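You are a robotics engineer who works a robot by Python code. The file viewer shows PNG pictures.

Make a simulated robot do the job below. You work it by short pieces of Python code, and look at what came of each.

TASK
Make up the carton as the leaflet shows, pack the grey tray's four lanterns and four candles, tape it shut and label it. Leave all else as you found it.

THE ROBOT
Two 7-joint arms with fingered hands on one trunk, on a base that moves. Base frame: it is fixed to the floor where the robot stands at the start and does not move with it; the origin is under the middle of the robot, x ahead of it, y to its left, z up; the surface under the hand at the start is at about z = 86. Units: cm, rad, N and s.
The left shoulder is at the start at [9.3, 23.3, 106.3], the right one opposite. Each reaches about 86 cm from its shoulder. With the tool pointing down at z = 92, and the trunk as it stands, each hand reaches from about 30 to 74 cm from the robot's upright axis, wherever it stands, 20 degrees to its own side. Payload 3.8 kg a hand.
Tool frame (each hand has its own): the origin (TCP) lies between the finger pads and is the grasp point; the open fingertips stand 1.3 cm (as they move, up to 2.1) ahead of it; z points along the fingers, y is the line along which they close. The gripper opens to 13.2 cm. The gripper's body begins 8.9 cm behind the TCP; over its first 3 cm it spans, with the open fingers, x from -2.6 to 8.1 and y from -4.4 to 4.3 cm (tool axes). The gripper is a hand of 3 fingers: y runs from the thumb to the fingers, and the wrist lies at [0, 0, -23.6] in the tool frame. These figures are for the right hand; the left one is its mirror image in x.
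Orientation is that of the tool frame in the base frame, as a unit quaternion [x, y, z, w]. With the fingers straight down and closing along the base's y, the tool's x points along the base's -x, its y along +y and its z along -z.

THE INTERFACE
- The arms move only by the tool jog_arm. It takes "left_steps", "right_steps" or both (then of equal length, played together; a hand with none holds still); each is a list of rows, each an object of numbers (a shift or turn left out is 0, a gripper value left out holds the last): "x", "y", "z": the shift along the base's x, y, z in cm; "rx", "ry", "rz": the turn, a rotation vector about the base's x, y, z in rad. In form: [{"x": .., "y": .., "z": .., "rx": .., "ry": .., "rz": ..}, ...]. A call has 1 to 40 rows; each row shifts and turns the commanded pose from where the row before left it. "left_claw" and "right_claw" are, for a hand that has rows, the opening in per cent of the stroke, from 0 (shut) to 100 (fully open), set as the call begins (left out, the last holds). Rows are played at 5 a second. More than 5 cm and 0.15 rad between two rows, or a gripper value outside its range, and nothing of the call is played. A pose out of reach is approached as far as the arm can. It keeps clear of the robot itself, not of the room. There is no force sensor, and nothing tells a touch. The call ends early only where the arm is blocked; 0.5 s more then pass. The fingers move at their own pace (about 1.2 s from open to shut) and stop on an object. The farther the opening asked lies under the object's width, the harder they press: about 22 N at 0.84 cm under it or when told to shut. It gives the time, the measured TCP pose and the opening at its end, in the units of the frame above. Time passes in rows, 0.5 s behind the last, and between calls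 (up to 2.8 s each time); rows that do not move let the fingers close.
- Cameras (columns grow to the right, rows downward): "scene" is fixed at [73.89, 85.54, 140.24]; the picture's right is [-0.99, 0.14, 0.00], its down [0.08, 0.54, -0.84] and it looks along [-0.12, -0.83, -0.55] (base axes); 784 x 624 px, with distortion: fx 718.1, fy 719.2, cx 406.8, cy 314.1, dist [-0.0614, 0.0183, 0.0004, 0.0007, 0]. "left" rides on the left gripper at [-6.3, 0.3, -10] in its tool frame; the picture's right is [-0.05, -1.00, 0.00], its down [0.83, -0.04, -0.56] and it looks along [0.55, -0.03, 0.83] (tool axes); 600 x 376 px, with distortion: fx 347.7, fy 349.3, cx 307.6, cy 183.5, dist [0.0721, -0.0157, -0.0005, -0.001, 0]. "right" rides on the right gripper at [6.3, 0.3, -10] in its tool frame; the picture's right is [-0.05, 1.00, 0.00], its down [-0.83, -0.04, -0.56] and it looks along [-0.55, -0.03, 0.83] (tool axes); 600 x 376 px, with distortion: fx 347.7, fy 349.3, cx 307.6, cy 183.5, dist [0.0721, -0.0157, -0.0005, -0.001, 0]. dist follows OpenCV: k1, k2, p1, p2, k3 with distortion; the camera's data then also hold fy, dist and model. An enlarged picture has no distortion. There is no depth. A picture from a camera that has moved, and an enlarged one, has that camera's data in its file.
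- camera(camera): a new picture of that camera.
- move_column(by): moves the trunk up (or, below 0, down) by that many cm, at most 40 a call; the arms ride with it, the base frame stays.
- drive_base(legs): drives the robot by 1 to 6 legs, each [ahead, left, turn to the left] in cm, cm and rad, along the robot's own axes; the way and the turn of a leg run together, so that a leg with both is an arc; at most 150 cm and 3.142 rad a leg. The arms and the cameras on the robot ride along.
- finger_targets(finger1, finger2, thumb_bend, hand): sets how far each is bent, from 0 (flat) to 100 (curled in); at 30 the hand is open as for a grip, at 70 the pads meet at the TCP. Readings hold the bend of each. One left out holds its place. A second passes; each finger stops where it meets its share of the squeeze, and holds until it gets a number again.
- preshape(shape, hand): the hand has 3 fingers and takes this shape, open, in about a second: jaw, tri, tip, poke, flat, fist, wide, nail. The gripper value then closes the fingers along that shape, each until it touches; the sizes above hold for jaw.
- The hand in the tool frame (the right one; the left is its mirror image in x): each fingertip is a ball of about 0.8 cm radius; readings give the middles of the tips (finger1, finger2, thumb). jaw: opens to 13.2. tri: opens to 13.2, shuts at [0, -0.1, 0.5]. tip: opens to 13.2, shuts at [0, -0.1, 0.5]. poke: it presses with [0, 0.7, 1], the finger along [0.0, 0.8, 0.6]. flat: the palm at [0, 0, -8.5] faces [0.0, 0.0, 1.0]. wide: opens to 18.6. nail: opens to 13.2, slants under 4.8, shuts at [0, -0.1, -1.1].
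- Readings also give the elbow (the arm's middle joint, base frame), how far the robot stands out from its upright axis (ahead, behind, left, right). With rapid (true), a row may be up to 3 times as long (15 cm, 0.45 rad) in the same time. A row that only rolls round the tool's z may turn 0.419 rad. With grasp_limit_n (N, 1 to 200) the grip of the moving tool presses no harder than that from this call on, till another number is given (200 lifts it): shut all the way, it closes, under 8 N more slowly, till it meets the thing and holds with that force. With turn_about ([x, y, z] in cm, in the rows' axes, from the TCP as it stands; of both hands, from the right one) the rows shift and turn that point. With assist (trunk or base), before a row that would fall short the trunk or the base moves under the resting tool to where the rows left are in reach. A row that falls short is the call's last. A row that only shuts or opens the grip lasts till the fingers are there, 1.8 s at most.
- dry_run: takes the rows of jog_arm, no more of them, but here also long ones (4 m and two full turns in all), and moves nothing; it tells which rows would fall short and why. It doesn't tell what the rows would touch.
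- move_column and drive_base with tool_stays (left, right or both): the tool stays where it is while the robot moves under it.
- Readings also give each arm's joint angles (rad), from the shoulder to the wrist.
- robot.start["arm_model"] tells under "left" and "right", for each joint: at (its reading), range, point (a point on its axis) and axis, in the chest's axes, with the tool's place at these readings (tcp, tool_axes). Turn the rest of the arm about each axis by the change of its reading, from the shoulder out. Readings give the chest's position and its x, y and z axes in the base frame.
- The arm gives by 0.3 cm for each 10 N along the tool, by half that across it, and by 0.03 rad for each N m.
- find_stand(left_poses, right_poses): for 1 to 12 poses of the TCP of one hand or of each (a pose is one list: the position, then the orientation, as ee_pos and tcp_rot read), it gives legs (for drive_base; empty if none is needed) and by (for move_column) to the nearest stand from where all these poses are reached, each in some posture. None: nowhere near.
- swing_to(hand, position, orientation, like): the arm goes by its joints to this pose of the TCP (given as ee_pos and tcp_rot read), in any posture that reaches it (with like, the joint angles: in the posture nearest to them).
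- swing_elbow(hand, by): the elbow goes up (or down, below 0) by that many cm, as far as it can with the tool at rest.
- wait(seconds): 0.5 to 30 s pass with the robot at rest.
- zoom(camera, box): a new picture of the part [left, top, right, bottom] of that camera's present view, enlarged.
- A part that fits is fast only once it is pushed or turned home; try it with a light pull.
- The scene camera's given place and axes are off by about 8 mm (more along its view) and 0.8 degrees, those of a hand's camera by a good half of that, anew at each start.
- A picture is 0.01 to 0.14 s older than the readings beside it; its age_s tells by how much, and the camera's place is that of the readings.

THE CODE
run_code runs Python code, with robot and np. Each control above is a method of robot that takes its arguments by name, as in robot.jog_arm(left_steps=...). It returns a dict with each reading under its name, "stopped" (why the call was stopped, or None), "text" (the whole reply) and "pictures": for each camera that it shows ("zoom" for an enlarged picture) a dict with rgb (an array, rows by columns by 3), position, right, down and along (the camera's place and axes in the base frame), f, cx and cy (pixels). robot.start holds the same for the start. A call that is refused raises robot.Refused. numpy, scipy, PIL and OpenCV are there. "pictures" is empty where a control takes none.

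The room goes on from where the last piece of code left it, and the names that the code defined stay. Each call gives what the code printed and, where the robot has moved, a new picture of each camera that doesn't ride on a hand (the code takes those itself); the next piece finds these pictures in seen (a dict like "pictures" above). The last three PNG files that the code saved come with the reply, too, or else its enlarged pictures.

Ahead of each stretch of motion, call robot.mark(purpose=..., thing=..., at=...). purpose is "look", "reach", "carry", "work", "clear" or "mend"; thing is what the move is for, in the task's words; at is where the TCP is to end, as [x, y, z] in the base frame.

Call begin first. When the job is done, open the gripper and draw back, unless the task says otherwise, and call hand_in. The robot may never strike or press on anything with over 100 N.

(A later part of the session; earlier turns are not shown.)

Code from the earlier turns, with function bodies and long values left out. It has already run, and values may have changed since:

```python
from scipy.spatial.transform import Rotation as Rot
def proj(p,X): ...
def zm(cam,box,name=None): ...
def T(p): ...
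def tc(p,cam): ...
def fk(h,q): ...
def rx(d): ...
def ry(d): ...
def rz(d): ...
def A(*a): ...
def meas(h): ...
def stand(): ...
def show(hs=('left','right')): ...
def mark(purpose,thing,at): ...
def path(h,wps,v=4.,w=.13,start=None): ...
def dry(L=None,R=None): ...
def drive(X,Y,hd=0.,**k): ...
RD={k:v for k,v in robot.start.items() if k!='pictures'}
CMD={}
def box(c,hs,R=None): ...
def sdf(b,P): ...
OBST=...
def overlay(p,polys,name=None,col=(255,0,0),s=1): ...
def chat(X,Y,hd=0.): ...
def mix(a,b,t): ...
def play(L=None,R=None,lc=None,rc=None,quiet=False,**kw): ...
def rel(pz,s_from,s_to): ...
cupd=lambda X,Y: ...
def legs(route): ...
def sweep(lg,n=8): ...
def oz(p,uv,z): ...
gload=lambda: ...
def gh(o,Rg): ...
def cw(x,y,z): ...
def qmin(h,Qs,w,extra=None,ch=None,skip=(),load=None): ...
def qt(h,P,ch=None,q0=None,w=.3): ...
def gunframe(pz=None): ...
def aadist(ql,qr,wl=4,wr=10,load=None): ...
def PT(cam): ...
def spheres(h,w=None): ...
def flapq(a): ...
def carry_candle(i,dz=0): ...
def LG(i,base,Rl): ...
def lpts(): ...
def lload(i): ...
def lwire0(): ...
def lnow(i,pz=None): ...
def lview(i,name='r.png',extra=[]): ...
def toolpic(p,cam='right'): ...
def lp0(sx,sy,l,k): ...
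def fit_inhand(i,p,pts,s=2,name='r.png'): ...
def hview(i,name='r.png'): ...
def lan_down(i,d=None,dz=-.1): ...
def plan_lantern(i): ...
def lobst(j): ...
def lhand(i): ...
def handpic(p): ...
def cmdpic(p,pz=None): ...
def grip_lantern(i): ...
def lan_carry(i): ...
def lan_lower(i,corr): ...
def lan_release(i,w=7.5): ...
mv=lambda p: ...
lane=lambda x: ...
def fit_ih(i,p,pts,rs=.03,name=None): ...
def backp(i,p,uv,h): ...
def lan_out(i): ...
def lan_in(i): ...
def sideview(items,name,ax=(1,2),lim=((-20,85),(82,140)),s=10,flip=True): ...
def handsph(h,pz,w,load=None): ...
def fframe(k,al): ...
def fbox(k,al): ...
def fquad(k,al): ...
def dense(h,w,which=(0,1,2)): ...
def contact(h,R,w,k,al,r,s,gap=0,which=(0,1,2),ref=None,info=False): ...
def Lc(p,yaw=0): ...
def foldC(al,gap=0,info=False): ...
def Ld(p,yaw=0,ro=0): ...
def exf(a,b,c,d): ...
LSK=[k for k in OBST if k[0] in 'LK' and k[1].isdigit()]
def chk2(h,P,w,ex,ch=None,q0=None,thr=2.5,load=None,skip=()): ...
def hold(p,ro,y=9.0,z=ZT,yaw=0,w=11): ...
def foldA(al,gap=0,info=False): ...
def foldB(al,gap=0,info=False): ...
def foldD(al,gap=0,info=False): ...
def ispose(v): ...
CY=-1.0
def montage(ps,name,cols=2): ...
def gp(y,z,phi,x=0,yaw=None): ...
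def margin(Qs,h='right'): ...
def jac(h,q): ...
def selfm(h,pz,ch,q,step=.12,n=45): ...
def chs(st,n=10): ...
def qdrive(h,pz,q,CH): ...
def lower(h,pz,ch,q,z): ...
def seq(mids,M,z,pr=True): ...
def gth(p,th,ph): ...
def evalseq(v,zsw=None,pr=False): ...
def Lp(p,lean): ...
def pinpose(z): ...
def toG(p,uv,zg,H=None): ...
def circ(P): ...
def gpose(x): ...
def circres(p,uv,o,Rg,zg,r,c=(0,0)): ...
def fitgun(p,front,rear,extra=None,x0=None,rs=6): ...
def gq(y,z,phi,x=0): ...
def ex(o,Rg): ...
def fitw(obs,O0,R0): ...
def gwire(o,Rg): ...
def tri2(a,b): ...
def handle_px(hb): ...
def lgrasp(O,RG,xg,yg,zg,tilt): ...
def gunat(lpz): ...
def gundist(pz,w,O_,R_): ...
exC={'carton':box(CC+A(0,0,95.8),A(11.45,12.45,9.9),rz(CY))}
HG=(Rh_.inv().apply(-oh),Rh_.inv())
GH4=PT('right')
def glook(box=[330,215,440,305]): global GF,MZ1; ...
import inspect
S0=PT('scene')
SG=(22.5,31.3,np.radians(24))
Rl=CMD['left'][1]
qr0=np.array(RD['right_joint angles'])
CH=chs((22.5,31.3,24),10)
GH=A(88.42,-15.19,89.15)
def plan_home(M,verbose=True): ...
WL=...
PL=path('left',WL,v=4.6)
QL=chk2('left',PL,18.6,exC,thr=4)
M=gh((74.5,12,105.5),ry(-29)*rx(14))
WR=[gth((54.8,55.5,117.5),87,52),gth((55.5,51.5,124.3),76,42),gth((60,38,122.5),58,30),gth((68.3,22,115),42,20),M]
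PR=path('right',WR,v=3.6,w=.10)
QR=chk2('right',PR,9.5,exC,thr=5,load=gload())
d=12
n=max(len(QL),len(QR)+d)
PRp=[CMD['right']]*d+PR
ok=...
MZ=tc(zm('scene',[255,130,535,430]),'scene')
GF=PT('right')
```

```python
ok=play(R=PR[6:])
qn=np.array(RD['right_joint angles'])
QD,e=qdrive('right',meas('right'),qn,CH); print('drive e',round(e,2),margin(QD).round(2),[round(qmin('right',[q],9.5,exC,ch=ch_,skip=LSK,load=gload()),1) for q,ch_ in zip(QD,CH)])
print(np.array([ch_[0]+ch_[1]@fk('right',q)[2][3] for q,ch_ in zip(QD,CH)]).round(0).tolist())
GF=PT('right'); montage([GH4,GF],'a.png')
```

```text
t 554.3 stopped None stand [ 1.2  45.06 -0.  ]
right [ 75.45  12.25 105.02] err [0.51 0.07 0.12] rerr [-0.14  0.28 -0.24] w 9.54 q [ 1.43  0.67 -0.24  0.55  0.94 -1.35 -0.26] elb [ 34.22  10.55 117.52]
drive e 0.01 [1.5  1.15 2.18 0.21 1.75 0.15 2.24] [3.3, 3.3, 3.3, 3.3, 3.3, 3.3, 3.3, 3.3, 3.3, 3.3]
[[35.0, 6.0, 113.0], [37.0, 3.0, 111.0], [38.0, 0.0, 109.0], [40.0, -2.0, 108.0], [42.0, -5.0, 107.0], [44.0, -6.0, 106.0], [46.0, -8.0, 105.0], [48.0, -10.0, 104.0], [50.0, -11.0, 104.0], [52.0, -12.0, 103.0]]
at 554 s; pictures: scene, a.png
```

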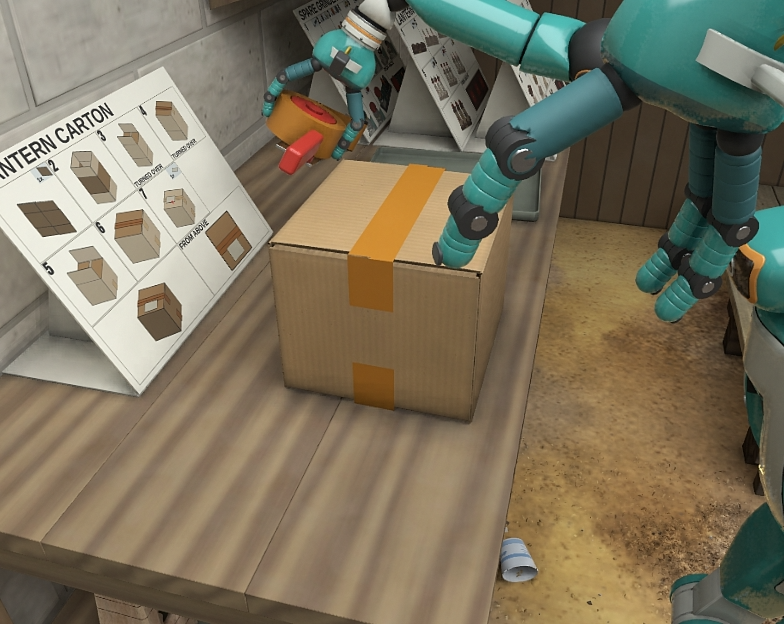

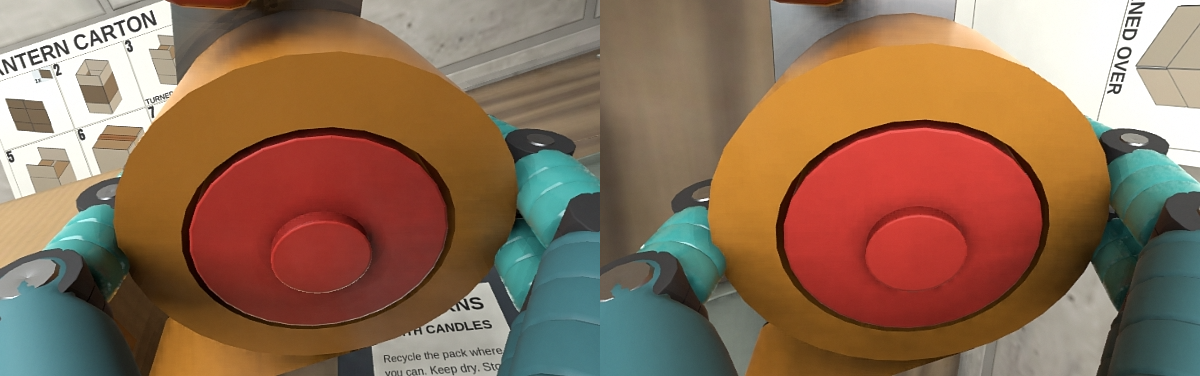

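```python
mark('carry','tape gun back to its place',gh(GH,Rot.identity())[0])
drive(22.5,31.3,np.radians(24),tool_stays='right')
show()
GF=PT('right'); montage([GH4,GF],'a.png')
MZ1=tc(zm('scene',[250,80,400,200]),'scene'); overlay(MZ1,gwire(*gunframe(meas('right'))),'b.png',s=1.3)
```

```text
t 560.3 stopped None stand [22.79 31.42  0.42]
left [ 41.35  73.73 123.08] err [0. 0. 0.] rerr [0. 0. 0.] w 11.0 q [ 2.25  1.76 -1.37  2.18 -1.18  1.69  1.43] elb [  9.32  82.95 133.92]
right [ 75.39  12.74 105.23] err [0. 0. 0.] rerr [0. 0. 0.] w 9.53 q [ 0.33  1.04  0.39  2.31  1.13 -1.84  0.78] elb [ 52.4  -12.12 103.89]
t 560.3 stopped None stand [22.79 31.42  0.42]
left [ 41.35  73.73 123.08] err [0. 0. 0.] rerr [0. 0. 0.] w 11.0 q [ 2.25  1.76 -1.37  2.18 -1.18  1.69  1.43] elb [  9.32  82.95 133.92]
right [ 75.39  12.74 105.23] err [0. 0. 0.] rerr [0. 0. 0.] w 9.53 q [ 0.33  1.04  0.39  2.31  1.13 -1.84  0.78] elb [ 52.4  -12.12 103.89]
at 560 s; pictures: scene, a.png, b.png
```

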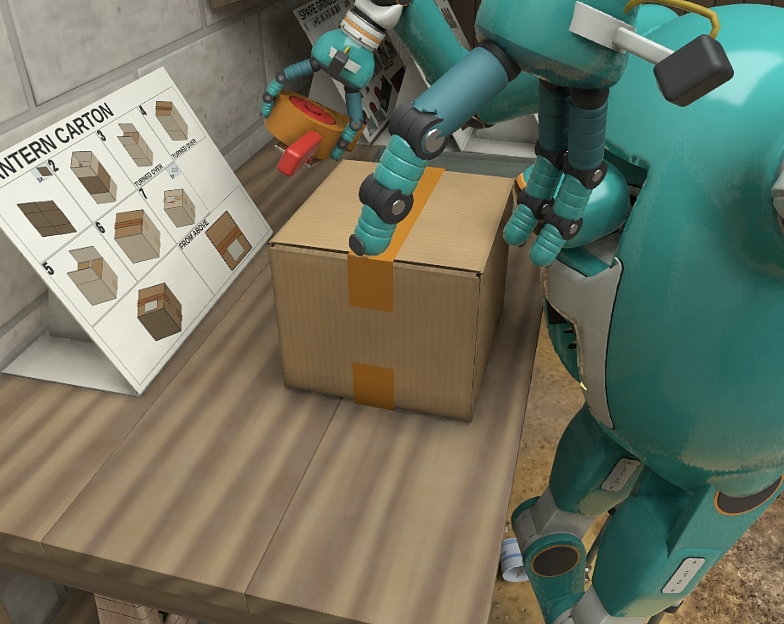

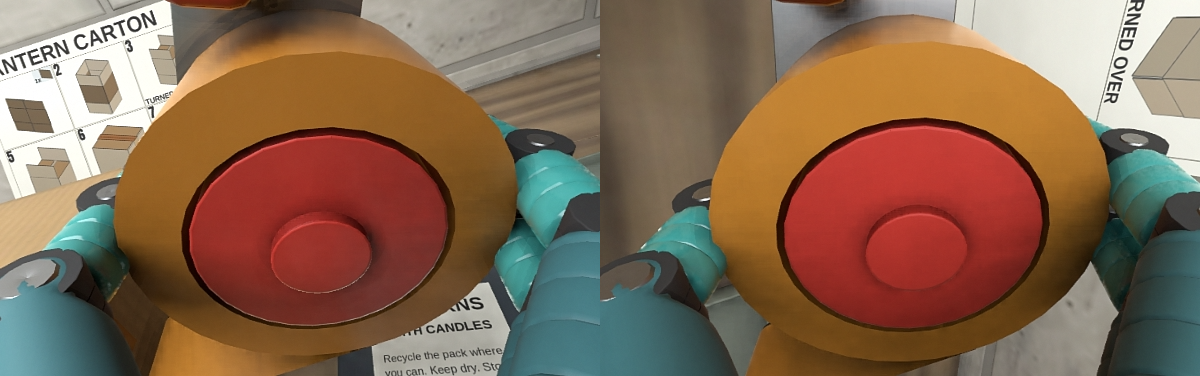

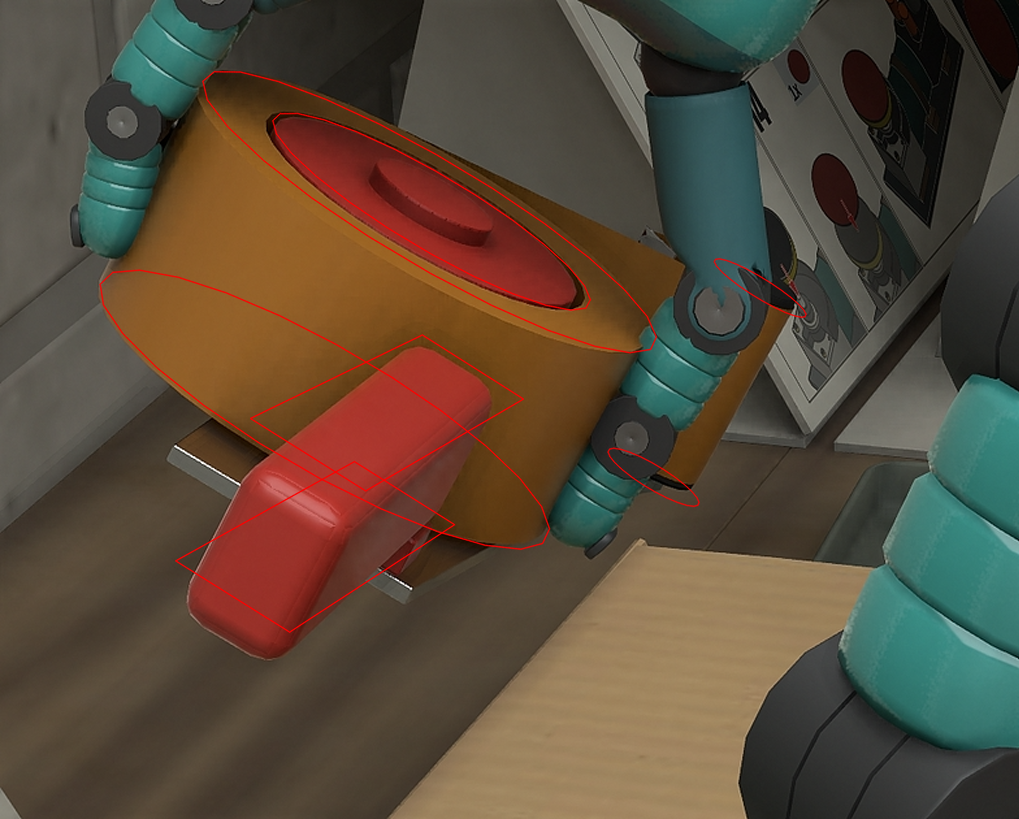

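```python
HGa=HG
def seth(d,dp=A(0,0,0)):
    return (d.inv().apply(HGa[0]-dp),d.inv()*HGa[1])
HG=seth(rx(-2.2)*ry(1.0))
overlay(MZ1,gwire(*gunframe(meas('right'))),'b.png',s=1.0)
WH=[gh((81.5,1.5,96),ry(-9)*rz(12)*rx(4)),gh((85,-6,93),rz(9)*ry(-3)),gh((87.6,-12.5,91.4),rz(3)),gh(GH+A(0,0,1.0),Rot.identity())]
PH=path('right',WH,v=3.3,w=.1); QH=chk2('right',PH,9.5,exC,thr=5,load=gload()); print(margin(QH).round(2))
dry(R=PH); print(T(A(0,0,0)))
```

```text
r 12 e0.00 dq 0.17 q2 1.07..1.23 q4 0.82..2.21 |q5| 1.20 |q6| 1.82 |q7| 0.66 elb [ 57. -11. 111.] {'table': (1.3, 11, 75), 'leaflet': (3.3, 9, 74), 'leaf0': (4.3, 11, 76), 'bracket': (2.3, 7, 19), 'carton': (3.8, 0, 74)}
[1.41 1.34 2.18 0.3  1.66 0.19 2.34]
every row is in reach
right fingertips at the last pose, as now bent (base frame): [[81.8, -47.6, 89.3], [81.3, -49.9, 89.2], [70.3, -46.0, 88.4]]
[0. 0. 0.]
at 560 s; pictures: scene, b.png
```

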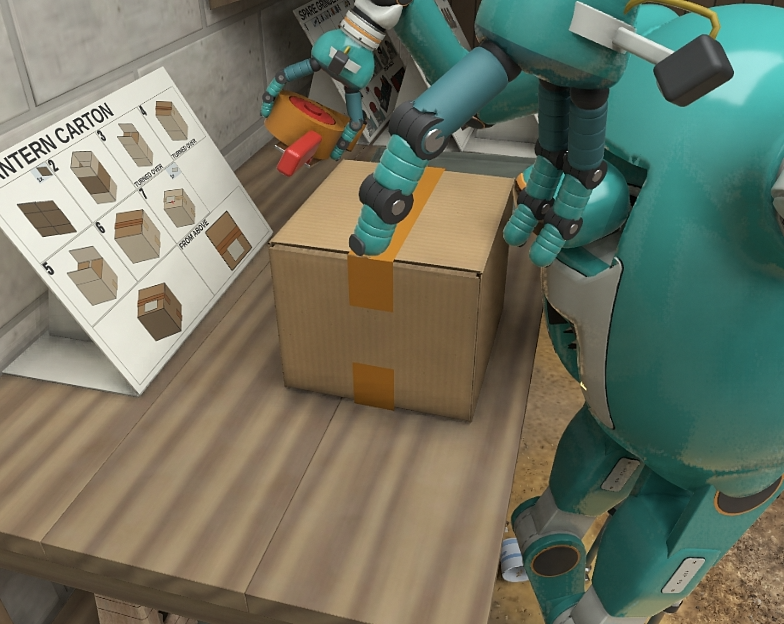

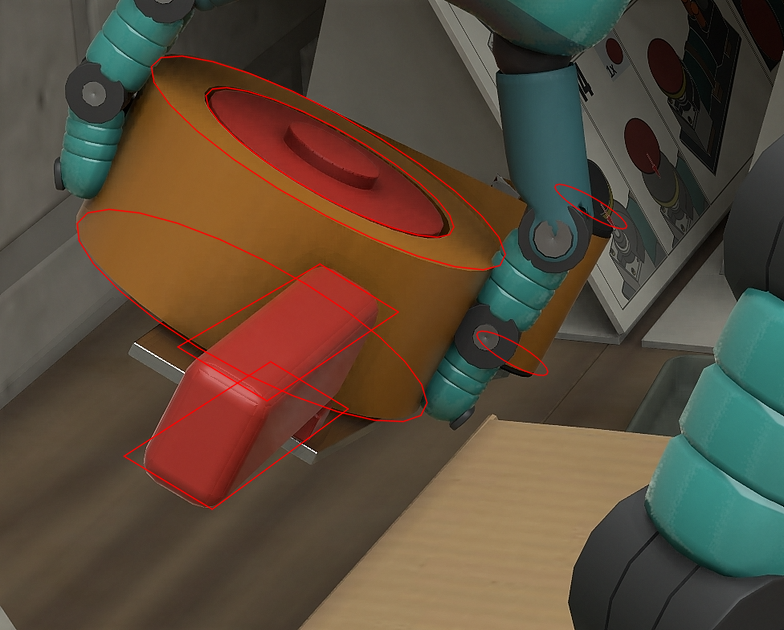

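```python
mark('carry','tape gun back to its place',gh(GH,Rot.identity())[0])
ok=play(R=PH)
GF=PT('right'); montage([GH4,GF],'a.png')
o,Rg=gunframe(meas('right')); print(o,Rg.as_rotvec(degrees=True))
S1=PT('scene'); u=proj(S1,o)[0]; print(u)
MZ1=tc(zm('scene',[u[0]-60,u[1]-50,u[0]+60,u[1]+45]),'scene'); overlay(MZ1,gwire(o,Rg),'b.png',s=1.0)
```

```text
t 563.1 stopped None stand [22.79 31.41  0.42]
right [ 88.42 -15.21  89.11] err [-0.1  -0.04 -0.28] rerr [0.19 0.24 0.25] w 9.48 q [ 0.61  1.23 -0.04  0.82  1.13 -1.61 -0.24] elb [ 57.1  -11.05 110.79]
[ 88.32 -15.23  89.87] [0.19 0.24 0.25]
[297.71 153.2 ]
at 563 s; pictures: scene, a.png, b.png
```

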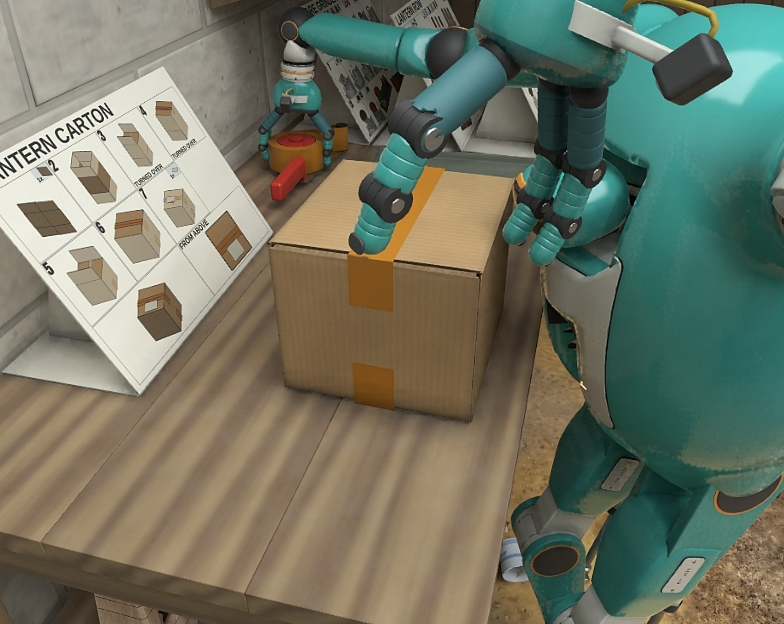

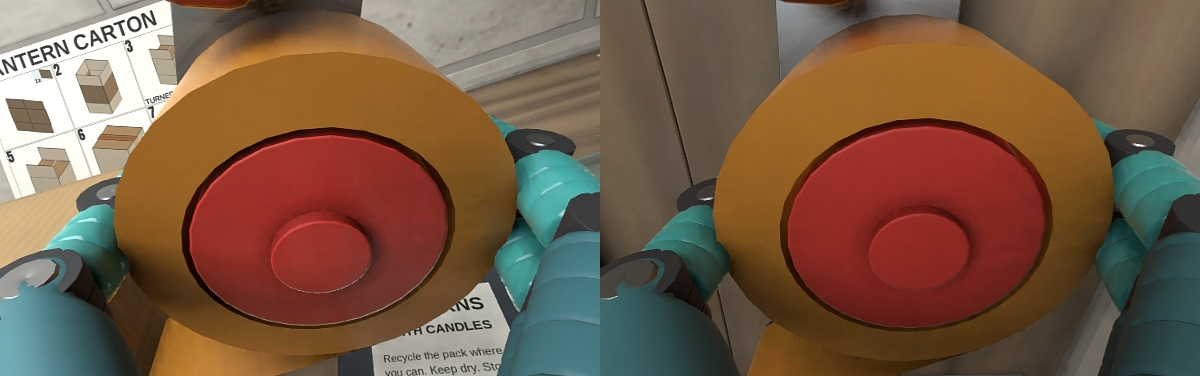

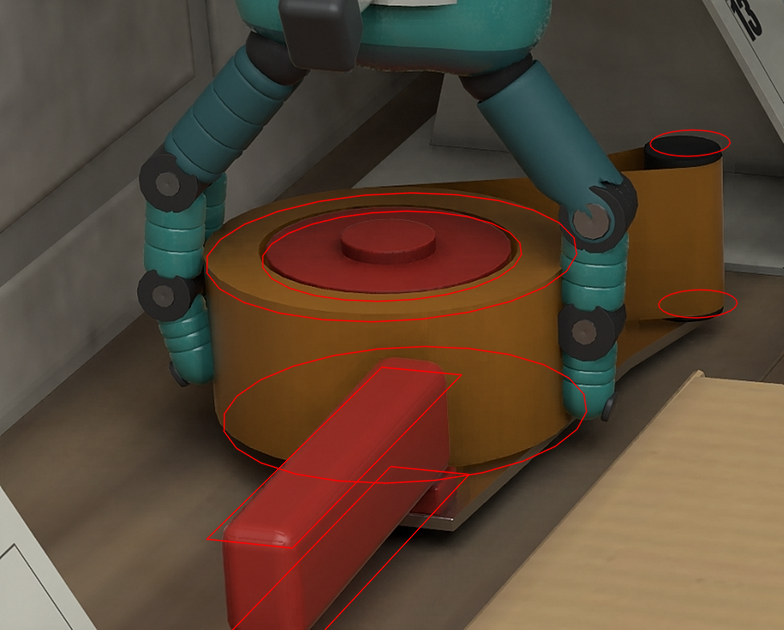

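```python
P=path('right',[gh(GH+A(0,0,.05),Rot.identity())],v=.5)
ok=play(R=P)
mark('clear','tape gun',P[-1][0])
ok=play(R=[P[-1]],rc=93)
GF=PT('right'); montage([GH4,GF],'a.png')
MZ1=tc(zm('scene',[u[0]-60,u[1]-45,u[0]+60,u[1]+55]),'scene'); overlay(MZ1,gwire(GH,Rot.identity()),'b.png',s=1.0)
```

```text
t 563.7 stopped None stand [22.79 31.41  0.42]
right [ 88.38 -15.14  88.55] err [-0.14  0.03  0.11] rerr [-0.02  0.1   0.31] w 9.46 q [ 0.61  1.22 -0.04  0.81  1.12 -1.6  -0.24] elb [ 57.48 -10.74 110.32]
t 565.1 stopped None stand [22.79 31.41  0.42]
right [ 88.47 -15.12  88.26] err [-0.05  0.05 -0.18] rerr [-0.02  0.1   0.31] w 12.15 q [ 0.61  1.22 -0.04  0.81  1.12 -1.6  -0.24] elb [ 57.48 -10.74 110.32]
at 565 s; pictures: scene, a.png, b.png
```

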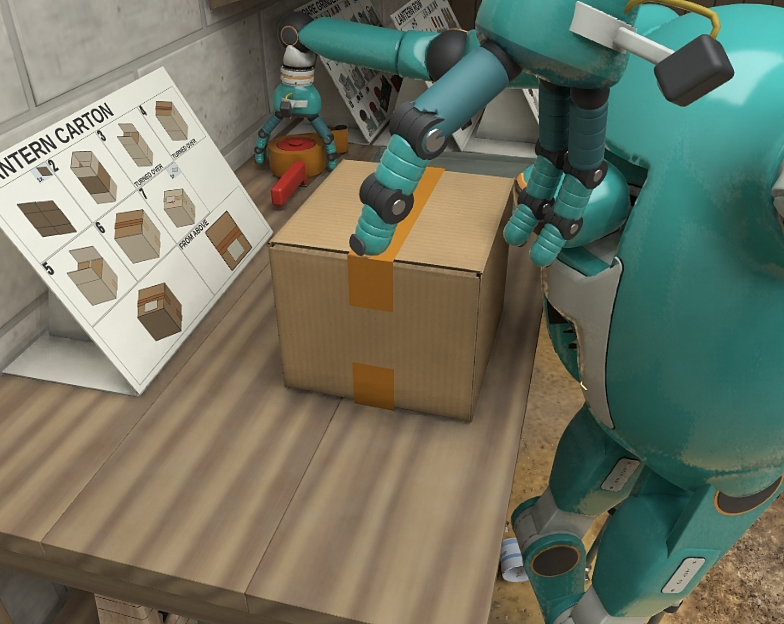

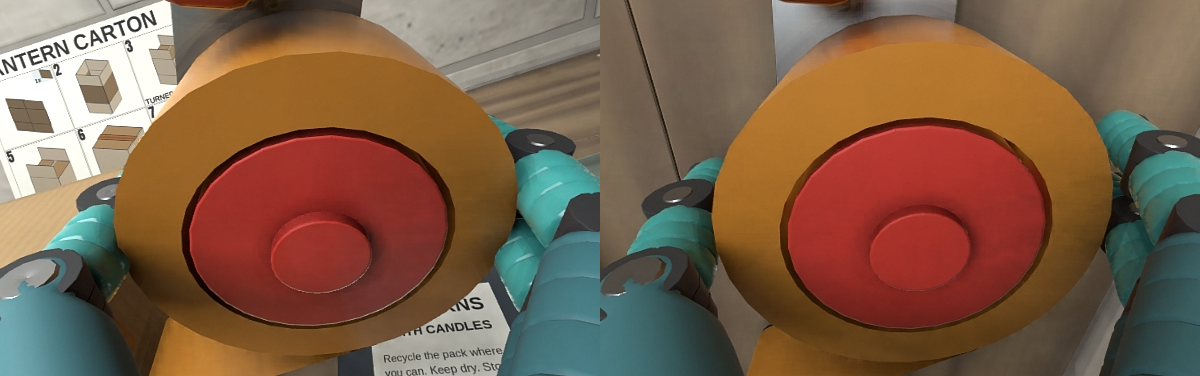

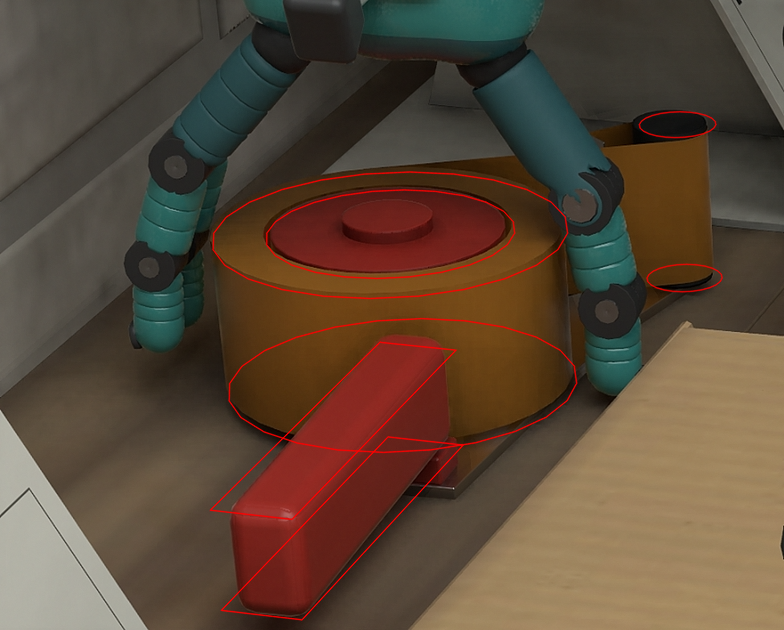

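```python
def RP(hd,p,ro=180):
    """hand pointing to heading hd, pitched down p; ro=0 thumb below, 180 fingers below"""
    return rz(hd)*ry(p)*rx(ro)*Rot.from_matrix(np.c_[[0,1,0],[0,0,1],[1,0,0]])
for w_ in (0,2.5):
    S,r=spheres('right',w_); print(w_); print(np.c_[S,r].round(1)[:24].tolist())
OBST['gunroll']=box(GH,A(5.45,5.45,3.2)) ; OBST['gunhandle']=box(GH+A(-3.4,12.5,0),A(1.8,6.5,1.6)); OBST['gunnose']=box(GH+A(-3,-8.5,0),A(4.2,3.7,3.0))
LE=A(48.25,8.48,93.6); LH=-8.9
PICK=lambda ro:(LE+rz(LH).apply(A(.9,0,0)),RP(LH,0,ro))
PLACE=lambda ro:(cw(-6.9,-4.7,108.8),RP(90+CY,17,ro))
p0,R0=CMD['right']
for st in [(0,22,0),(-3,20,0),(0,20,10),(-4,24,0),(2,26,-8)]:
  for ro in (180,0):
    s_=(st[0],st[1],np.radians(st[2])); ch=chat(*s_)
    mid=(A(70,6,105),RP(0,62,-55 if ro==180 else 0))
    P1=path('right',[(p0+A(0,0,7),R0),(A(82,-7,100),mix(R0,mid[1],.35)),mid],v=4); Q1,e1=qt('right',P1)
    CHs=chs(st,10); QD,e2=qdrive('right',mid,Q1[-1],CHs)
    P2=path('right',[(A(54,5,108),RP(0,40,-115 if ro==180 else 0)),(A(43,8,101),RP(-4,14,-165 if ro==180 else 0)),(PICK(ro)[0]+A(-5,.8,0),PICK(ro)[1]),PICK(ro)],v=4,start=mid); Q2,e3=qt('right',P2,ch=ch,q0=QD[-1])
    P3=path('right',[(A(45,9,98),RP(LH,-5,ro)),(A(44,15,110),RP(40,5,ro)),(A(47,26,112),RP(80,14,ro)),PLACE(ro)],v=4,start=PICK(ro)); Q3,e4=qt('right',P3,ch=ch,q0=Q2[-1])
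    print(st,ro,'e',np.round([e1,e2,e3,e4],2),'m',margin(np.r_[Q1,QD,Q2,Q3]).round(2),'pick',Q2[-1].round(2),(ch[0]+ch[1]@fk('right',Q2[-1])[2][3]).round(0),'place',Q3[-1].round(2))
```

```text
0
[[1.2, 0.8, 0.5, 0.8], [1.2, 1.8, -0.5, 0.8], [1.2, 2.7, -1.6, 0.9], [1.2, 3.8, -3.2, 0.9], [1.2, 4.8, -4.8, 0.9], [1.2, 4.3, -6.1, 0.9], [1.2, 3.6, -7.5, 0.9], [1.2, 3.0, -8.8, 1.0], [-1.2, 0.8, 0.5, 0.8], [-1.2, 1.8, -0.5, 0.8], [-1.2, 2.7, -1.6, 0.9], [-1.2, 3.8, -3.2, 0.9], [-1.2, 4.8, -4.8, 0.9], [-1.2, 4.3, -6.1, 0.9], [-1.2, 3.6, -7.5, 0.9], [-1.2, 3.0, -8.8, 1.0], [0.0, -0.9, 0.5, 0.8], [0.0, -1.9, -0.5, 0.8], [0.0, -2.8, -1.6, 0.9], [0.0, -3.8, -3.2, 0.9], [0.0, -4.8, -4.8, 1.1], [0.0, -4.3, -6.1, 1.1], [0.0, -3.6, -7.5, 1.1], [0.0, -3.0, -8.8, 1.0]]
2.5
[[1.2, 2.0, 0.5, 0.8], [1.2, 2.8, -0.5, 0.8], [1.2, 3.6, -1.6, 0.9], [1.2, 4.4, -3.2, 0.9], [1.2, 5.2, -4.8, 0.9], [1.2, 4.5, -6.1, 0.9], [1.2, 3.7, -7.5, 0.9], [1.2, 3.0, -8.8, 1.0], [-1.2, 2.0, 0.5, 0.8], [-1.2, 2.8, -0.5, 0.8], [-1.2, 3.6, -1.6, 0.9], [-1.2, 4.4, -3.2, 0.9], [-1.2, 5.2, -4.8, 0.9], [-1.2, 4.5, -6.1, 0.9], [-1.2, 3.7, -7.5, 0.9], [-1.2, 3.0, -8.8, 1.0], [0.0, -2.2, 0.5, 0.8], [0.0, -2.9, -0.5, 0.8], [0.0, -3.6, -1.6, 0.9], [0.0, -4.4, -3.2, 0.9], [0.0, -5.2, -4.8, 1.1], [0.0, -4.5, -6.1, 1.1], [0.0, -3.7, -7.5, 1.1], [0.0, -3.0, -8.8, 1.0]]
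(0, 22, 0) 180 e [0.01 0.01 0.17 0.16] m [1.02 0.96 0.58 0.01 1.57 0.13 0.01] pick [ 0.53  0.58 -1.04  2.04 -0.93 -1.43 -1.68] [ 15. -16.  93.] place [ 1.95  0.84 -1.98  1.67  0.73  0.54 -2.16]
(0, 22, 0) 0 e [0.01 0.   0.12 0.14] m [1.2  0.92 1.53 0.01 0.98 0.12 1.6 ] pick [ 0.46  0.53 -0.96  2.04 -0.96 -1.35  1.4 ] [ 13. -15.  91.] place [ 1.1   0.64 -0.7   1.66  1.89 -0.85 -0.72]
(-3, 20, 0) 180 e [0.01 0.01 0.01 0.  ] m [1.15 0.83 0.8  0.08 1.57 0.01 1.71] pick [ 1.2   0.64 -1.71  1.94 -0.47 -1.84 -1.16] [ 27. -15. 107.] place [ 1.49  0.77 -1.27  1.51 -0.52  0.56 -1.19]
(-3, 20, 0) 0 e [0.01 0.01 0.01 0.  ] m [1.2  0.82 1.03 0.08 1.6  0.12 1.37] pick [ 0.8   0.61 -1.27  1.94 -0.76 -1.59  1.63] [ 20. -17.  97.] place [ 1.66  0.79 -1.53  1.51 -0.06  0.51  1.61]
(0, 20, 10) 180 e [0.01 0.01 1.04 2.77] m [0.82 0.01 0.61 0.01 1.43 0.01 0.01] pick [-0.13 -0.2  -0.3   2.09 -1.27 -0.55 -2.22] [-2.  3. 87.] place [ 1.9   1.05 -1.95  1.84  0.79  0.4  -2.25]
(0, 20, 10) 0 e [0.01 0.   1.28 2.73] m [0.82 0.01 1.95 0.01 1.43 0.11 1.7 ] pick [-0.14 -0.23 -0.29  2.09 -1.27 -0.53  0.91] [-2.  3. 87.] place [ 0.81  0.36 -0.17  1.81  1.41 -1.27 -0.55]
(-4, 24, 0) 180 e [0.01 0.01 0.   0.01] m [1.15 0.86 0.87 0.07 1.57 0.11 1.72] pick [ 1.12  0.76 -1.64  1.97 -0.54 -1.73 -1.18] [ 24. -15. 106.] place [ 1.4   0.82 -1.16  1.5  -0.59  0.67 -1.18]
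(-4, 24, 0) 0 e [0.01 0.01 0.01 0.  ] m [1.2  0.86 1.06 0.08 1.6  0.12 1.37] pick [ 0.66  0.67 -1.1   1.96 -0.81 -1.42  1.58] [ 15. -16.  96.] place [ 1.61  0.87 -1.5   1.5  -0.1   0.59  1.61]
(2, 26, -8) 180 e [0.01 0.01 0.2  0.01] m [1.11 0.6  0.75 0.01 1.57 0.21 0.61] pick [ 0.15  0.24 -0.62  2.04 -1.02 -0.82 -2.05] [ 2. -4. 86.] place [ 1.85  0.81 -1.82  1.65  0.4   0.57 -1.93]
(2, 26, -8) 0 e [0.01 0.   0.22 0.01] m [1.1  0.61 0.72 0.01 1.6  0.12 1.81] pick [ 0.14  0.21 -0.6   2.04 -1.02 -0.79  1.07] [ 1. -3. 86.] place [ 1.87  0.81 -1.84  1.65  0.44  0.58  1.18]
at 565 s; pictures: none, as the robot has not moved
```

```python
print([k for k in RD.keys()])
print({k:v for k,v in RD.items() if 'out' in k or 'ahead' in k})
S00=tc(robot.start['pictures']['scene'],'scene')
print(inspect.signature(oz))
G=[np.array([[X,Y,0] for Y in np.arange(-80,80,5.)]) for X in (-40,-20,0,20)]+[np.array([[X,Y,0] for X in np.arange(-40,40,5.)]) for Y in (-60,-40,-20,0,20,40)]
import PIL.Image, PIL.ImageDraw
im=PIL.Image.fromarray(S0['rgb']).resize((784*3//2,624*3//2)); dr=PIL.ImageDraw.Draw(im)
for g in G:
    uv=proj(S0,g)*1.5; uv=uv[(np.abs(uv)<3000).all(1)]; dr.line([tuple(x) for x in uv],fill=(255,0,0))
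for X in (-20,0,20):
    for Y in (-60,-40,-20,0,20,40):
        uv=proj(S0,A(X,Y,0))[0]*1.5; dr.text(tuple(uv),f'{X},{Y}',fill=(255,255,255))
im.save('a.png'); overlay(S00,[],'b.png')
```

```text
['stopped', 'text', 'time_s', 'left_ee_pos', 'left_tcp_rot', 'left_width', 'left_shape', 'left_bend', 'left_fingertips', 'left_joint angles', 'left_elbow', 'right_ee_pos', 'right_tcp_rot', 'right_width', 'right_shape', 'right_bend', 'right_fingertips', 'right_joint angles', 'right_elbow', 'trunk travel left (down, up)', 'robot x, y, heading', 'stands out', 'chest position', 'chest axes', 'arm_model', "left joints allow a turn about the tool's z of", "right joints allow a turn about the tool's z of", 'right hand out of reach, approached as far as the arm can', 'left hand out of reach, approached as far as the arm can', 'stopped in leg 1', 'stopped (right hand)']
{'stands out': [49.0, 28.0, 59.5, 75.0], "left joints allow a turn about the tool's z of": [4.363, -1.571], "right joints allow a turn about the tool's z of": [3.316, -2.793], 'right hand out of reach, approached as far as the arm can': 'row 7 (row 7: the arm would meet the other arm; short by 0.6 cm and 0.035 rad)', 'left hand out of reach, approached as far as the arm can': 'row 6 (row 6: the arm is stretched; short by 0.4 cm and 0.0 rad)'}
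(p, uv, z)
at 565 s; pictures: a.png, b.png
```

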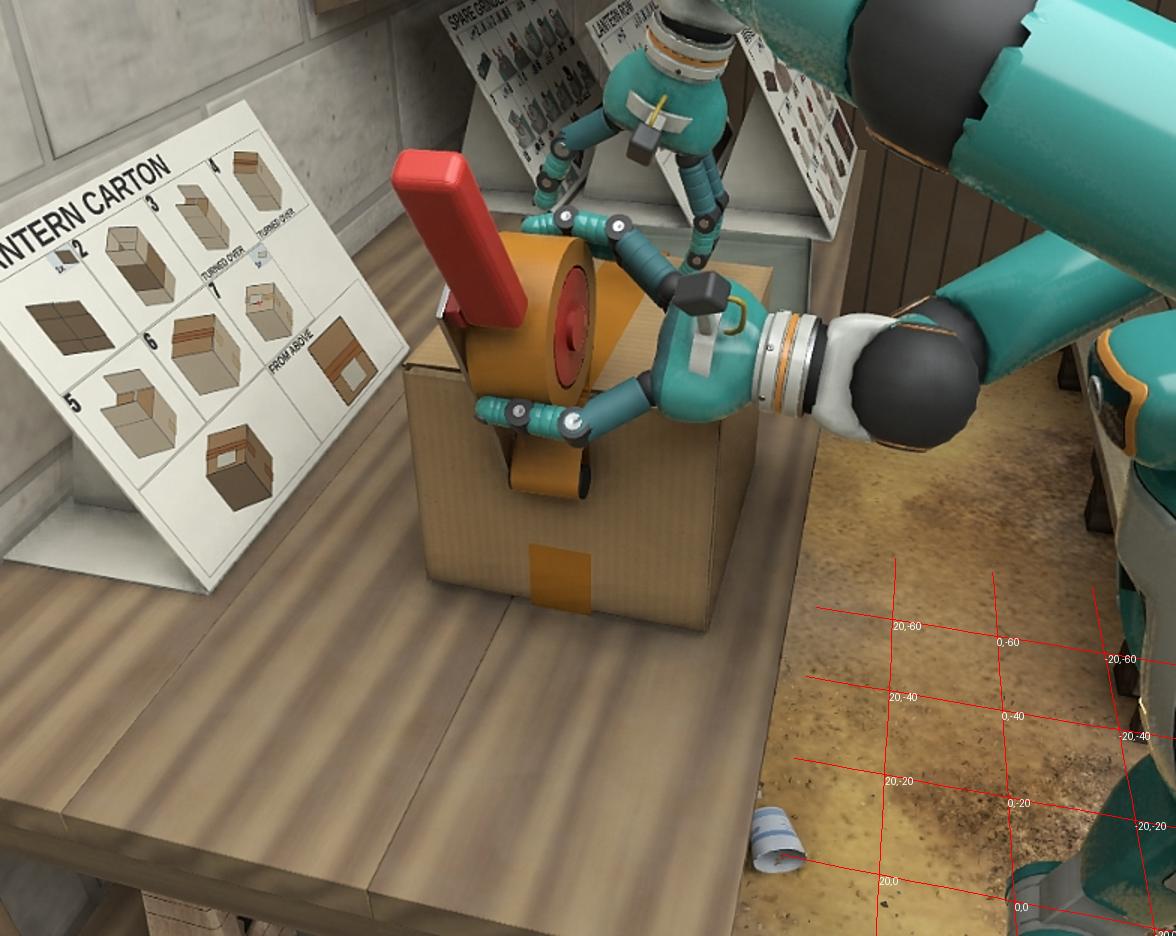

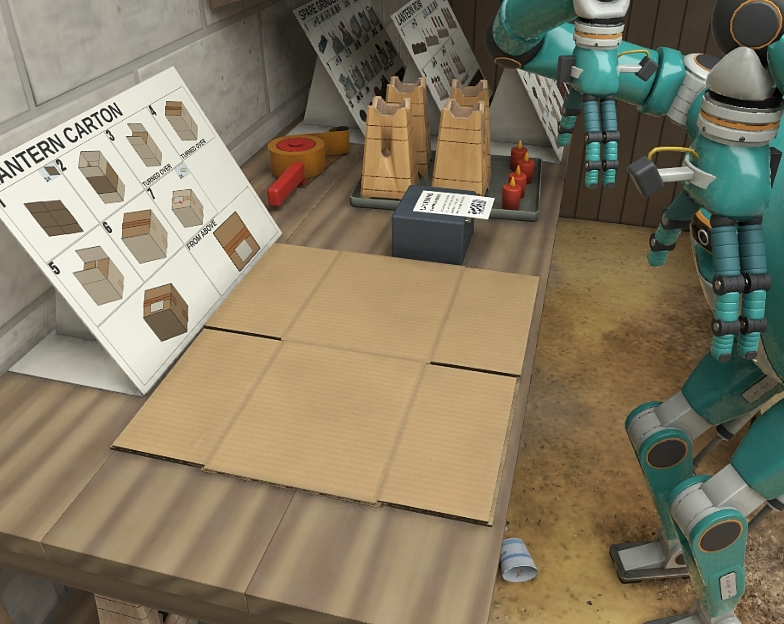

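```python
ro=180
for st in [(0,22,0),(-1,26,0),(0,18,-5),(0,26,-5),(-1,23,-5)]:
    s_=(st[0],st[1],np.radians(st[2])); ch=chat(*s_)
    mid=(A(74,3,101),RP(0,52,-50))
    P1=path('right',[(p0+A(0,0,7),R0),(A(82,-7,99),mix(R0,mid[1],.4)),mid],v=4); Q1=chk2('right',P1,12,exC,thr=3)
    CHs=chs(st,10); QD,e2=qdrive('right',mid,Q1[-1],CHs); dd=min(qmin('right',[q],12,exC,ch=c_,skip=LSK) for q,c_ in zip(QD,CHs))
    PRE=(A(42.5,8.5,98),RP(-3,2,-180))
    P2=path('right',[(A(63,2,103),RP(3,28,-100)),(A(51,4,101.5),RP(3,10,-150)),PRE,(PICK(ro)[0]+A(-4,.6,0),PICK(ro)[1]),PICK(ro)],v=4,start=mid); Q2=chk2('right',P2,2.5,exC,ch=ch,q0=QD[-1],thr=3)
    P3=path('right',[(A(46,9,98),RP(LH,-5,ro)),(A(46,14,108),RP(35,0,ro)),(A(47,26,112),RP(80,14,ro)),PLACE(ro)],v=4,start=PICK(ro)); Q3=chk2('right',P3,0,exC,ch=ch,q0=Q2[-1],thr=3)
    print(st,round(dd,1),round(e2,2),'m',margin(np.r_[Q1,QD,Q2,Q3]).round(2),'pick',Q2[-1].round(2),'place',Q3[-1].round(2),'\n')
```

```text
r 10 e0.01 dq 0.37 q2 1.22..1.34 q4 0.84..2.41 |q5| 1.21 |q6| 1.72 |q7| 0.22 elb [ 43. -20. 108.] {'shelf': (2.8, 4, 19), 'bracket': (-1.9, 2, 19), 'gunroll': (0.4, 0, 37)}
r 25 e0.00 dq 0.17 q2 0.58..1.08 q4 1.16..2.40 |q5| 0.82 |q6| 1.81 |q7| 1.55 elb [ 23. -17. 100.] {'table': (1.6, 22, 32), 'printer': (0.8, 24, 28), 'label': (1.2, 24, 20)}
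r 17 e0.00 dq 0.20 q2 0.69..1.28 q4 1.68..2.45 |q5| 0.86 |q6| 1.82 |q7| 1.54 elb [ 31. -16. 119.] {'printer': (2.6, 0, 28), 'label': (0.3, 0, 29), 'carton': (-1.1, 16, 32)}
(0, 22, 0) 7.4 0.0 m [0.97 0.93 1.1  0.06 1.65 0.19 1.45] pick [ 0.85  0.7  -1.4   2.05 -0.75 -1.71 -1.44] place [ 1.51  0.88 -1.35  1.68 -0.42  0.47 -1.26] 

r 10 e0.01 dq 0.37 q2 1.22..1.34 q4 0.84..2.41 |q5| 1.21 |q6| 1.72 |q7| 0.22 elb [ 43. -20. 108.] {'shelf': (2.8, 4, 19), 'bracket': (-1.9, 2, 19), 'gunroll': (0.4, 0, 37)}
r 25 e0.00 dq 0.18 q2 0.62..1.17 q4 1.11..2.41 |q5| 0.86 |q6| 1.64 |q7| 1.56 elb [ 19. -17.  99.] {'table': (1.6, 22, 32), 'printer': (0.8, 24, 28), 'label': (1.2, 24, 20)}
r 17 e0.00 dq 0.20 q2 0.80..1.37 q4 1.66..2.43 |q5| 0.89 |q6| 1.65 |q7| 1.55 elb [ 29. -15. 118.] {'printer': (2.6, 0, 28), 'label': (0.3, 0, 29), 'carton': (-1.1, 16, 32)}
(-1, 26, 0) 7.4 0.0 m [0.97 0.97 1.26 0.09 1.65 0.28 1.44] pick [ 0.72  0.79 -1.26  2.07 -0.79 -1.55 -1.46] place [ 1.41  0.94 -1.23  1.66 -0.5   0.59 -1.22] 

r 10 e0.01 dq 0.37 q2 1.22..1.34 q4 0.84..2.41 |q5| 1.21 |q6| 1.72 |q7| 0.22 elb [ 43. -20. 108.] {'shelf': (2.8, 4, 19), 'bracket': (-1.9, 2, 19), 'gunroll': (0.4, 0, 37)}
r 25 e0.00 dq 0.21 q2 0.39..0.89 q4 0.98..2.29 |q5| 0.68 |q6| 1.91 |q7| 1.46 elb [ 25. -17. 102.] {'table': (1.6, 22, 32), 'printer': (0.8, 24, 28), 'label': (1.2, 24, 20)}
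r 17 e0.00 dq 0.20 q2 0.52..1.06 q4 1.53..2.36 |q5| 0.73 |q6| 1.90 |q7| 1.46 elb [ 31. -16. 119.] {'printer': (2.6, 0, 28), 'label': (0.3, 0, 29), 'carton': (-1.1, 16, 32)}
(0, 18, -5) 7.4 0.01 m [0.97 0.73 0.94 0.1  1.65 0.09 1.55] pick [ 1.06  0.52 -1.56  1.93 -0.63 -1.78 -1.36] place [ 1.57  0.66 -1.36  1.53 -0.44  0.48 -1.23] 

r 10 e0.01 dq 0.37 q2 1.22..1.34 q4 0.84..2.41 |q5| 1.21 |q6| 1.72 |q7| 0.22 elb [ 43. -20. 108.] {'shelf': (2.8, 4, 19), 'bracket': (-1.9, 2, 19), 'gunroll': (0.4, 0, 37)}
r 25 e0.00 dq 0.20 q2 0.52..1.10 q4 1.03..2.38 |q5| 0.84 |q6| 1.61 |q7| 1.56 elb [ 18. -16.  99.] {'table': (1.6, 22, 32), 'printer': (0.8, 24, 28), 'label': (1.2, 24, 20)}
r 17 e0.00 dq 0.20 q2 0.74..1.29 q4 1.61..2.40 |q5| 0.87 |q6| 1.62 |q7| 1.54 elb [ 28. -14. 118.] {'printer': (2.6, 0, 28), 'label': (0.3, 0, 29), 'carton': (-1.1, 16, 32)}
(0, 26, -5) 7.4 0.01 m [0.97 0.86 1.21 0.1  1.65 0.28 1.44] pick [ 0.79  0.73 -1.31  2.04 -0.78 -1.53 -1.46] place [ 1.46  0.84 -1.26  1.61 -0.48  0.61 -1.25] 

r 10 e0.01 dq 0.37 q2 1.22..1.34 q4 0.84..2.41 |q5| 1.21 |q6| 1.72 |q7| 0.22 elb [ 43. -20. 108.] {'shelf': (2.8, 4, 19), 'bracket': (-1.9, 2, 19), 'gunroll': (0.4, 0, 37)}
r 25 e0.00 dq 0.23 q2 0.45..1.01 q4 0.94..2.33 |q5| 0.78 |q6| 1.71 |q7| 1.53 elb [ 20. -17. 100.] {'table': (1.6, 22, 32), 'printer': (0.8, 24, 28), 'label': (1.2, 24, 20)}
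r 17 e0.00 dq 0.20 q2 0.66..1.20 q4 1.54..2.36 |q5| 0.82 |q6| 1.71 |q7| 1.51 elb [ 28. -15. 118.] {'printer': (2.6, 0, 28), 'label': (0.3, 0, 29), 'carton': (-1.1, 16, 32)}
(-1, 23, -5) 7.4 0.01 m [0.97 0.78 1.11 0.1  1.65 0.28 1.47] pick [ 0.9   0.66 -1.41  1.98 -0.72 -1.61 -1.42] place [ 1.51  0.76 -1.3   1.54 -0.45  0.58 -1.26]
at 565 s; pictures: none, as the robot has not moved
```

```python
print(OBST['bracket'],OBST['shelf'],p0)
ST=(-1,24,-4); ch=chat(-1,24,np.radians(-4)); CHs=chs(ST,10)
for mid in [(A(75,3,100),RP(0,55,-40)),(A(76,1,99),RP(0,55,-35))]:
  for a in [[(p0+A(0,2.5,2.8),R0),(p0+A(-.4,6.5,6),ry(-9)*R0),(A(83,-3,97.5),mix(R0,mid[1],.5))],[(p0+A(0,1.5,3),ry(-3)*R0),(p0+A(-.3,4,6),ry(-13)*R0),(A(83,-5,97.5),mix(R0,mid[1],.55))]]:
    P1=path('right',a+[mid],v=3,w=.12); Q1=chk2('right',P1,12,exC,thr=4)
    print([round(float((sdf(OBST['gunroll'],handsph('right',pz,12)[0])-handsph('right',pz,12)[1]).min()),1) for pz in P1],margin(Q1).round(2))
    QD,e2=qdrive('right',mid,Q1[-1],CHs); print(round(e2,2),[round(qmin('right',[q],12,exC,ch=c_,skip=LSK),1) for q,c_ in zip(QD,CHs)])
```

```text
(array([ 81.48, -10.3 , 127.58]), array([22. ,  1.8,  5. ]), Rotation.from_matrix(array([[ 0.96,  0.  ,  0.3 ],
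                            [ 0.  ,  1.  ,  0.  ],
                            [-0.3 ,  0.  ,  0.96]]))) (array([ 77.5 , -67.2 , 129.45]), array([23.5 , 62.8 ,  1.25]), Rotation.from_matrix(array([[1., 0., 0.],
                            [0., 1., 0.],
                            [0., 0., 1.]]))) [ 88.52 -15.17  88.44]
r 11 e0.00 dq 0.21 q2 1.23..1.32 q4 0.88..2.35 |q5| 1.18 |q6| 1.67 |q7| 0.22 elb [ 44. -19. 109.] {'table': (2.1, 0, 36), 'bracket': (0.5, 3, 19), 'gunroll': (0.0, 0, 22), 'gunhandle': (1.5, 3, 36)}
[0.0, 0.3, 0.5, 0.6, 2.5, 4.6, 6.7, 8.6, 10.5, 12.5, 14.4] [1.02 1.25 2.08 0.17 1.69 0.34 2.78]
0.02 [7.4, 7.4, 7.4, 7.4, 7.4, 7.4, 7.4, 7.4, 7.4, 7.4]
r 11 e0.00 dq 0.18 q2 1.24..1.33 q4 0.90..2.35 |q5| 1.18 |q6| 1.62 |q7| 0.23 elb [ 44. -19. 109.] {'table': (2.0, 0, 36), 'bracket': (1.1, 4, 19), 'gunroll': (-0.0, 0, 22), 'gunhandle': (2.6, 3, 36), 'gunnose': (3.7, 0, 39)}
[-0.0, 0.3, 0.4, 0.3, 1.9, 3.7, 5.6, 7.7, 9.9, 12.2, 14.4] [1.   1.24 2.08 0.17 1.68 0.39 2.77]
0.02 [7.4, 7.4, 7.4, 7.4, 7.4, 7.4, 7.4, 7.4, 7.4, 7.4]
r 10 e0.00 dq 0.21 q2 1.19..1.31 q4 0.88..2.29 |q5| 1.17 |q6| 1.67 |q7| 0.23 elb [ 43. -19. 108.] {'table': (2.1, 0, 36), 'bracket': (0.5, 3, 19), 'gunroll': (0.0, 0, 22), 'gunhandle': (1.5, 3, 36)}
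[0.0, 0.3, 0.5, 0.6, 2.6, 4.7, 6.9, 8.8, 10.8, 12.7] [0.98 1.25 2.05 0.22 1.69 0.34 2.78]
0.28 [6.2, 6.2, 6.2, 6.2, 6.2, 6.2, 6.2, 6.2, 6.2, 6.2]
r 11 e0.00 dq 0.18 q2 1.21..1.32 q4 0.90..2.29 |q5| 1.18 |q6| 1.62 |q7| 0.23 elb [ 43. -20. 108.] {'table': (2.0, 0, 36), 'bracket': (1.1, 4, 19), 'gunroll': (-0.0, 0, 22), 'gunhandle': (2.6, 3, 36), 'gunnose': (3.7, 0, 39)}
[-0.0, 0.3, 0.4, 0.3, 1.9, 3.7, 5.8, 7.5, 9.2, 11.0, 12.7] [0.97 1.24 2.05 0.22 1.68 0.39 2.77]
0.28 [6.2, 6.2, 6.2, 6.2, 6.2, 6.2, 6.2, 6.2, 6.2, 6.2]
at 565 s; pictures: none, as the robot has not moved
```

```python
mid=(A(74.5,4,100),RP(0,55,-42))
a=[(p0+A(-.35,2.5,2.8),rx(-3)*ry(-1.5)*R0),(p0+A(-.7,7,6.2),rx(-7)*ry(-11)*R0),(A(82.5,-1.5,97.5),rx(-4)*mix(R0,mid[1],.52))]
P1=path('right',a+[mid],v=3,w=.12); Q1=chk2('right',P1,12,exC,thr=4); print(margin(Q1).round(2))
QD,e2=qdrive('right',mid,Q1[-1],CHs); print(round(e2,2),margin(QD).round(2))
print([round(qmin('left',[np.array(RD['left_joint angles'])],11,exC,ch=c_,skip=LSK),1) for c_ in CHs],[cupd(*s[:2]) for s in sweep(legs([ST]),10)])
dry(R=P1)
```

```text
r 11 e0.00 dq 0.21 q2 1.24..1.34 q4 0.94..2.37 |q5| 1.12 |q6| 1.65 |q7| 0.24 elb [ 45. -19. 109.] {'table': (2.0, 0, 36), 'bracket': (1.2, 3, 19), 'gunroll': (-0.2, 0, 22), 'gunhandle': (1.7, 3, 36)}
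[1.03 1.22 2.11 0.14 1.74 0.36 2.76]
0.01 [1.29 0.76 1.98 0.23 1.91 0.38 2.57]
[22.9, 21.4, 20.2, 19.2, 18.4, 17.8, 17.6, 17.7, 18.1, 18.8] [29.3, 29.1, 29.3, 29.8, 30.6, 31.7, 33.1, 34.7, 36.5, 38.4]
every row is in reach
right fingertips at the last pose, as now bent (base frame): [[76.1, -20.7, 102.0], [76.6, -22.8, 102.9], [64.8, -27.3, 96.5]]
at 565 s; pictures: scene
```

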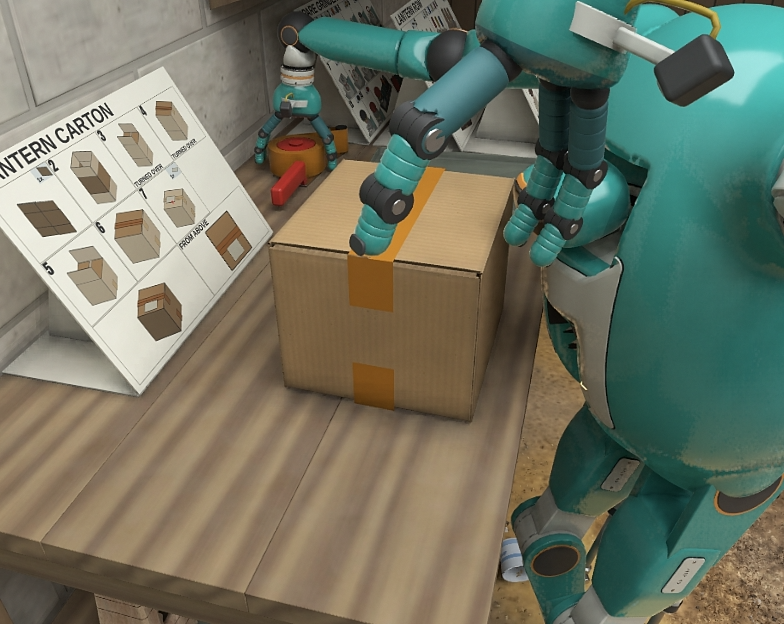

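```python
mark('clear','tape gun',mid[0])
ok=play(R=P1)
MZ1=tc(zm('scene',[u[0]-60,u[1]-40,u[0]+70,u[1]+60]),'scene'); overlay(MZ1,gwire(GH,Rot.identity()),'b.png',s=1.0)
qn=np.array(RD['right_joint angles'])
QD,e2=qdrive('right',mid,qn,CHs); print(round(e2,2),margin(QD).round(2),[round(qmin('right',[q],12,exC,ch=c_,skip=LSK),1) for q,c_ in zip(QD,CHs)])
```

```text
t 567.8 stopped None stand [22.79 31.41  0.42]
right [ 74.31   4.1  100.08] err [-0.19  0.1   0.08] rerr [-0.06  0.14  0.15] w 12.16 q [-0.13  1.26  0.46  2.38  0.98 -1.59  0.23] elb [ 44.84 -19.23 109.41]
0.01 [1.29 0.76 1.98 0.23 1.91 0.38 2.57] [7.6, 7.6, 7.6, 7.6, 7.6, 7.6, 7.6, 7.6, 7.6, 7.6]
at 568 s; pictures: scene, b.png
```

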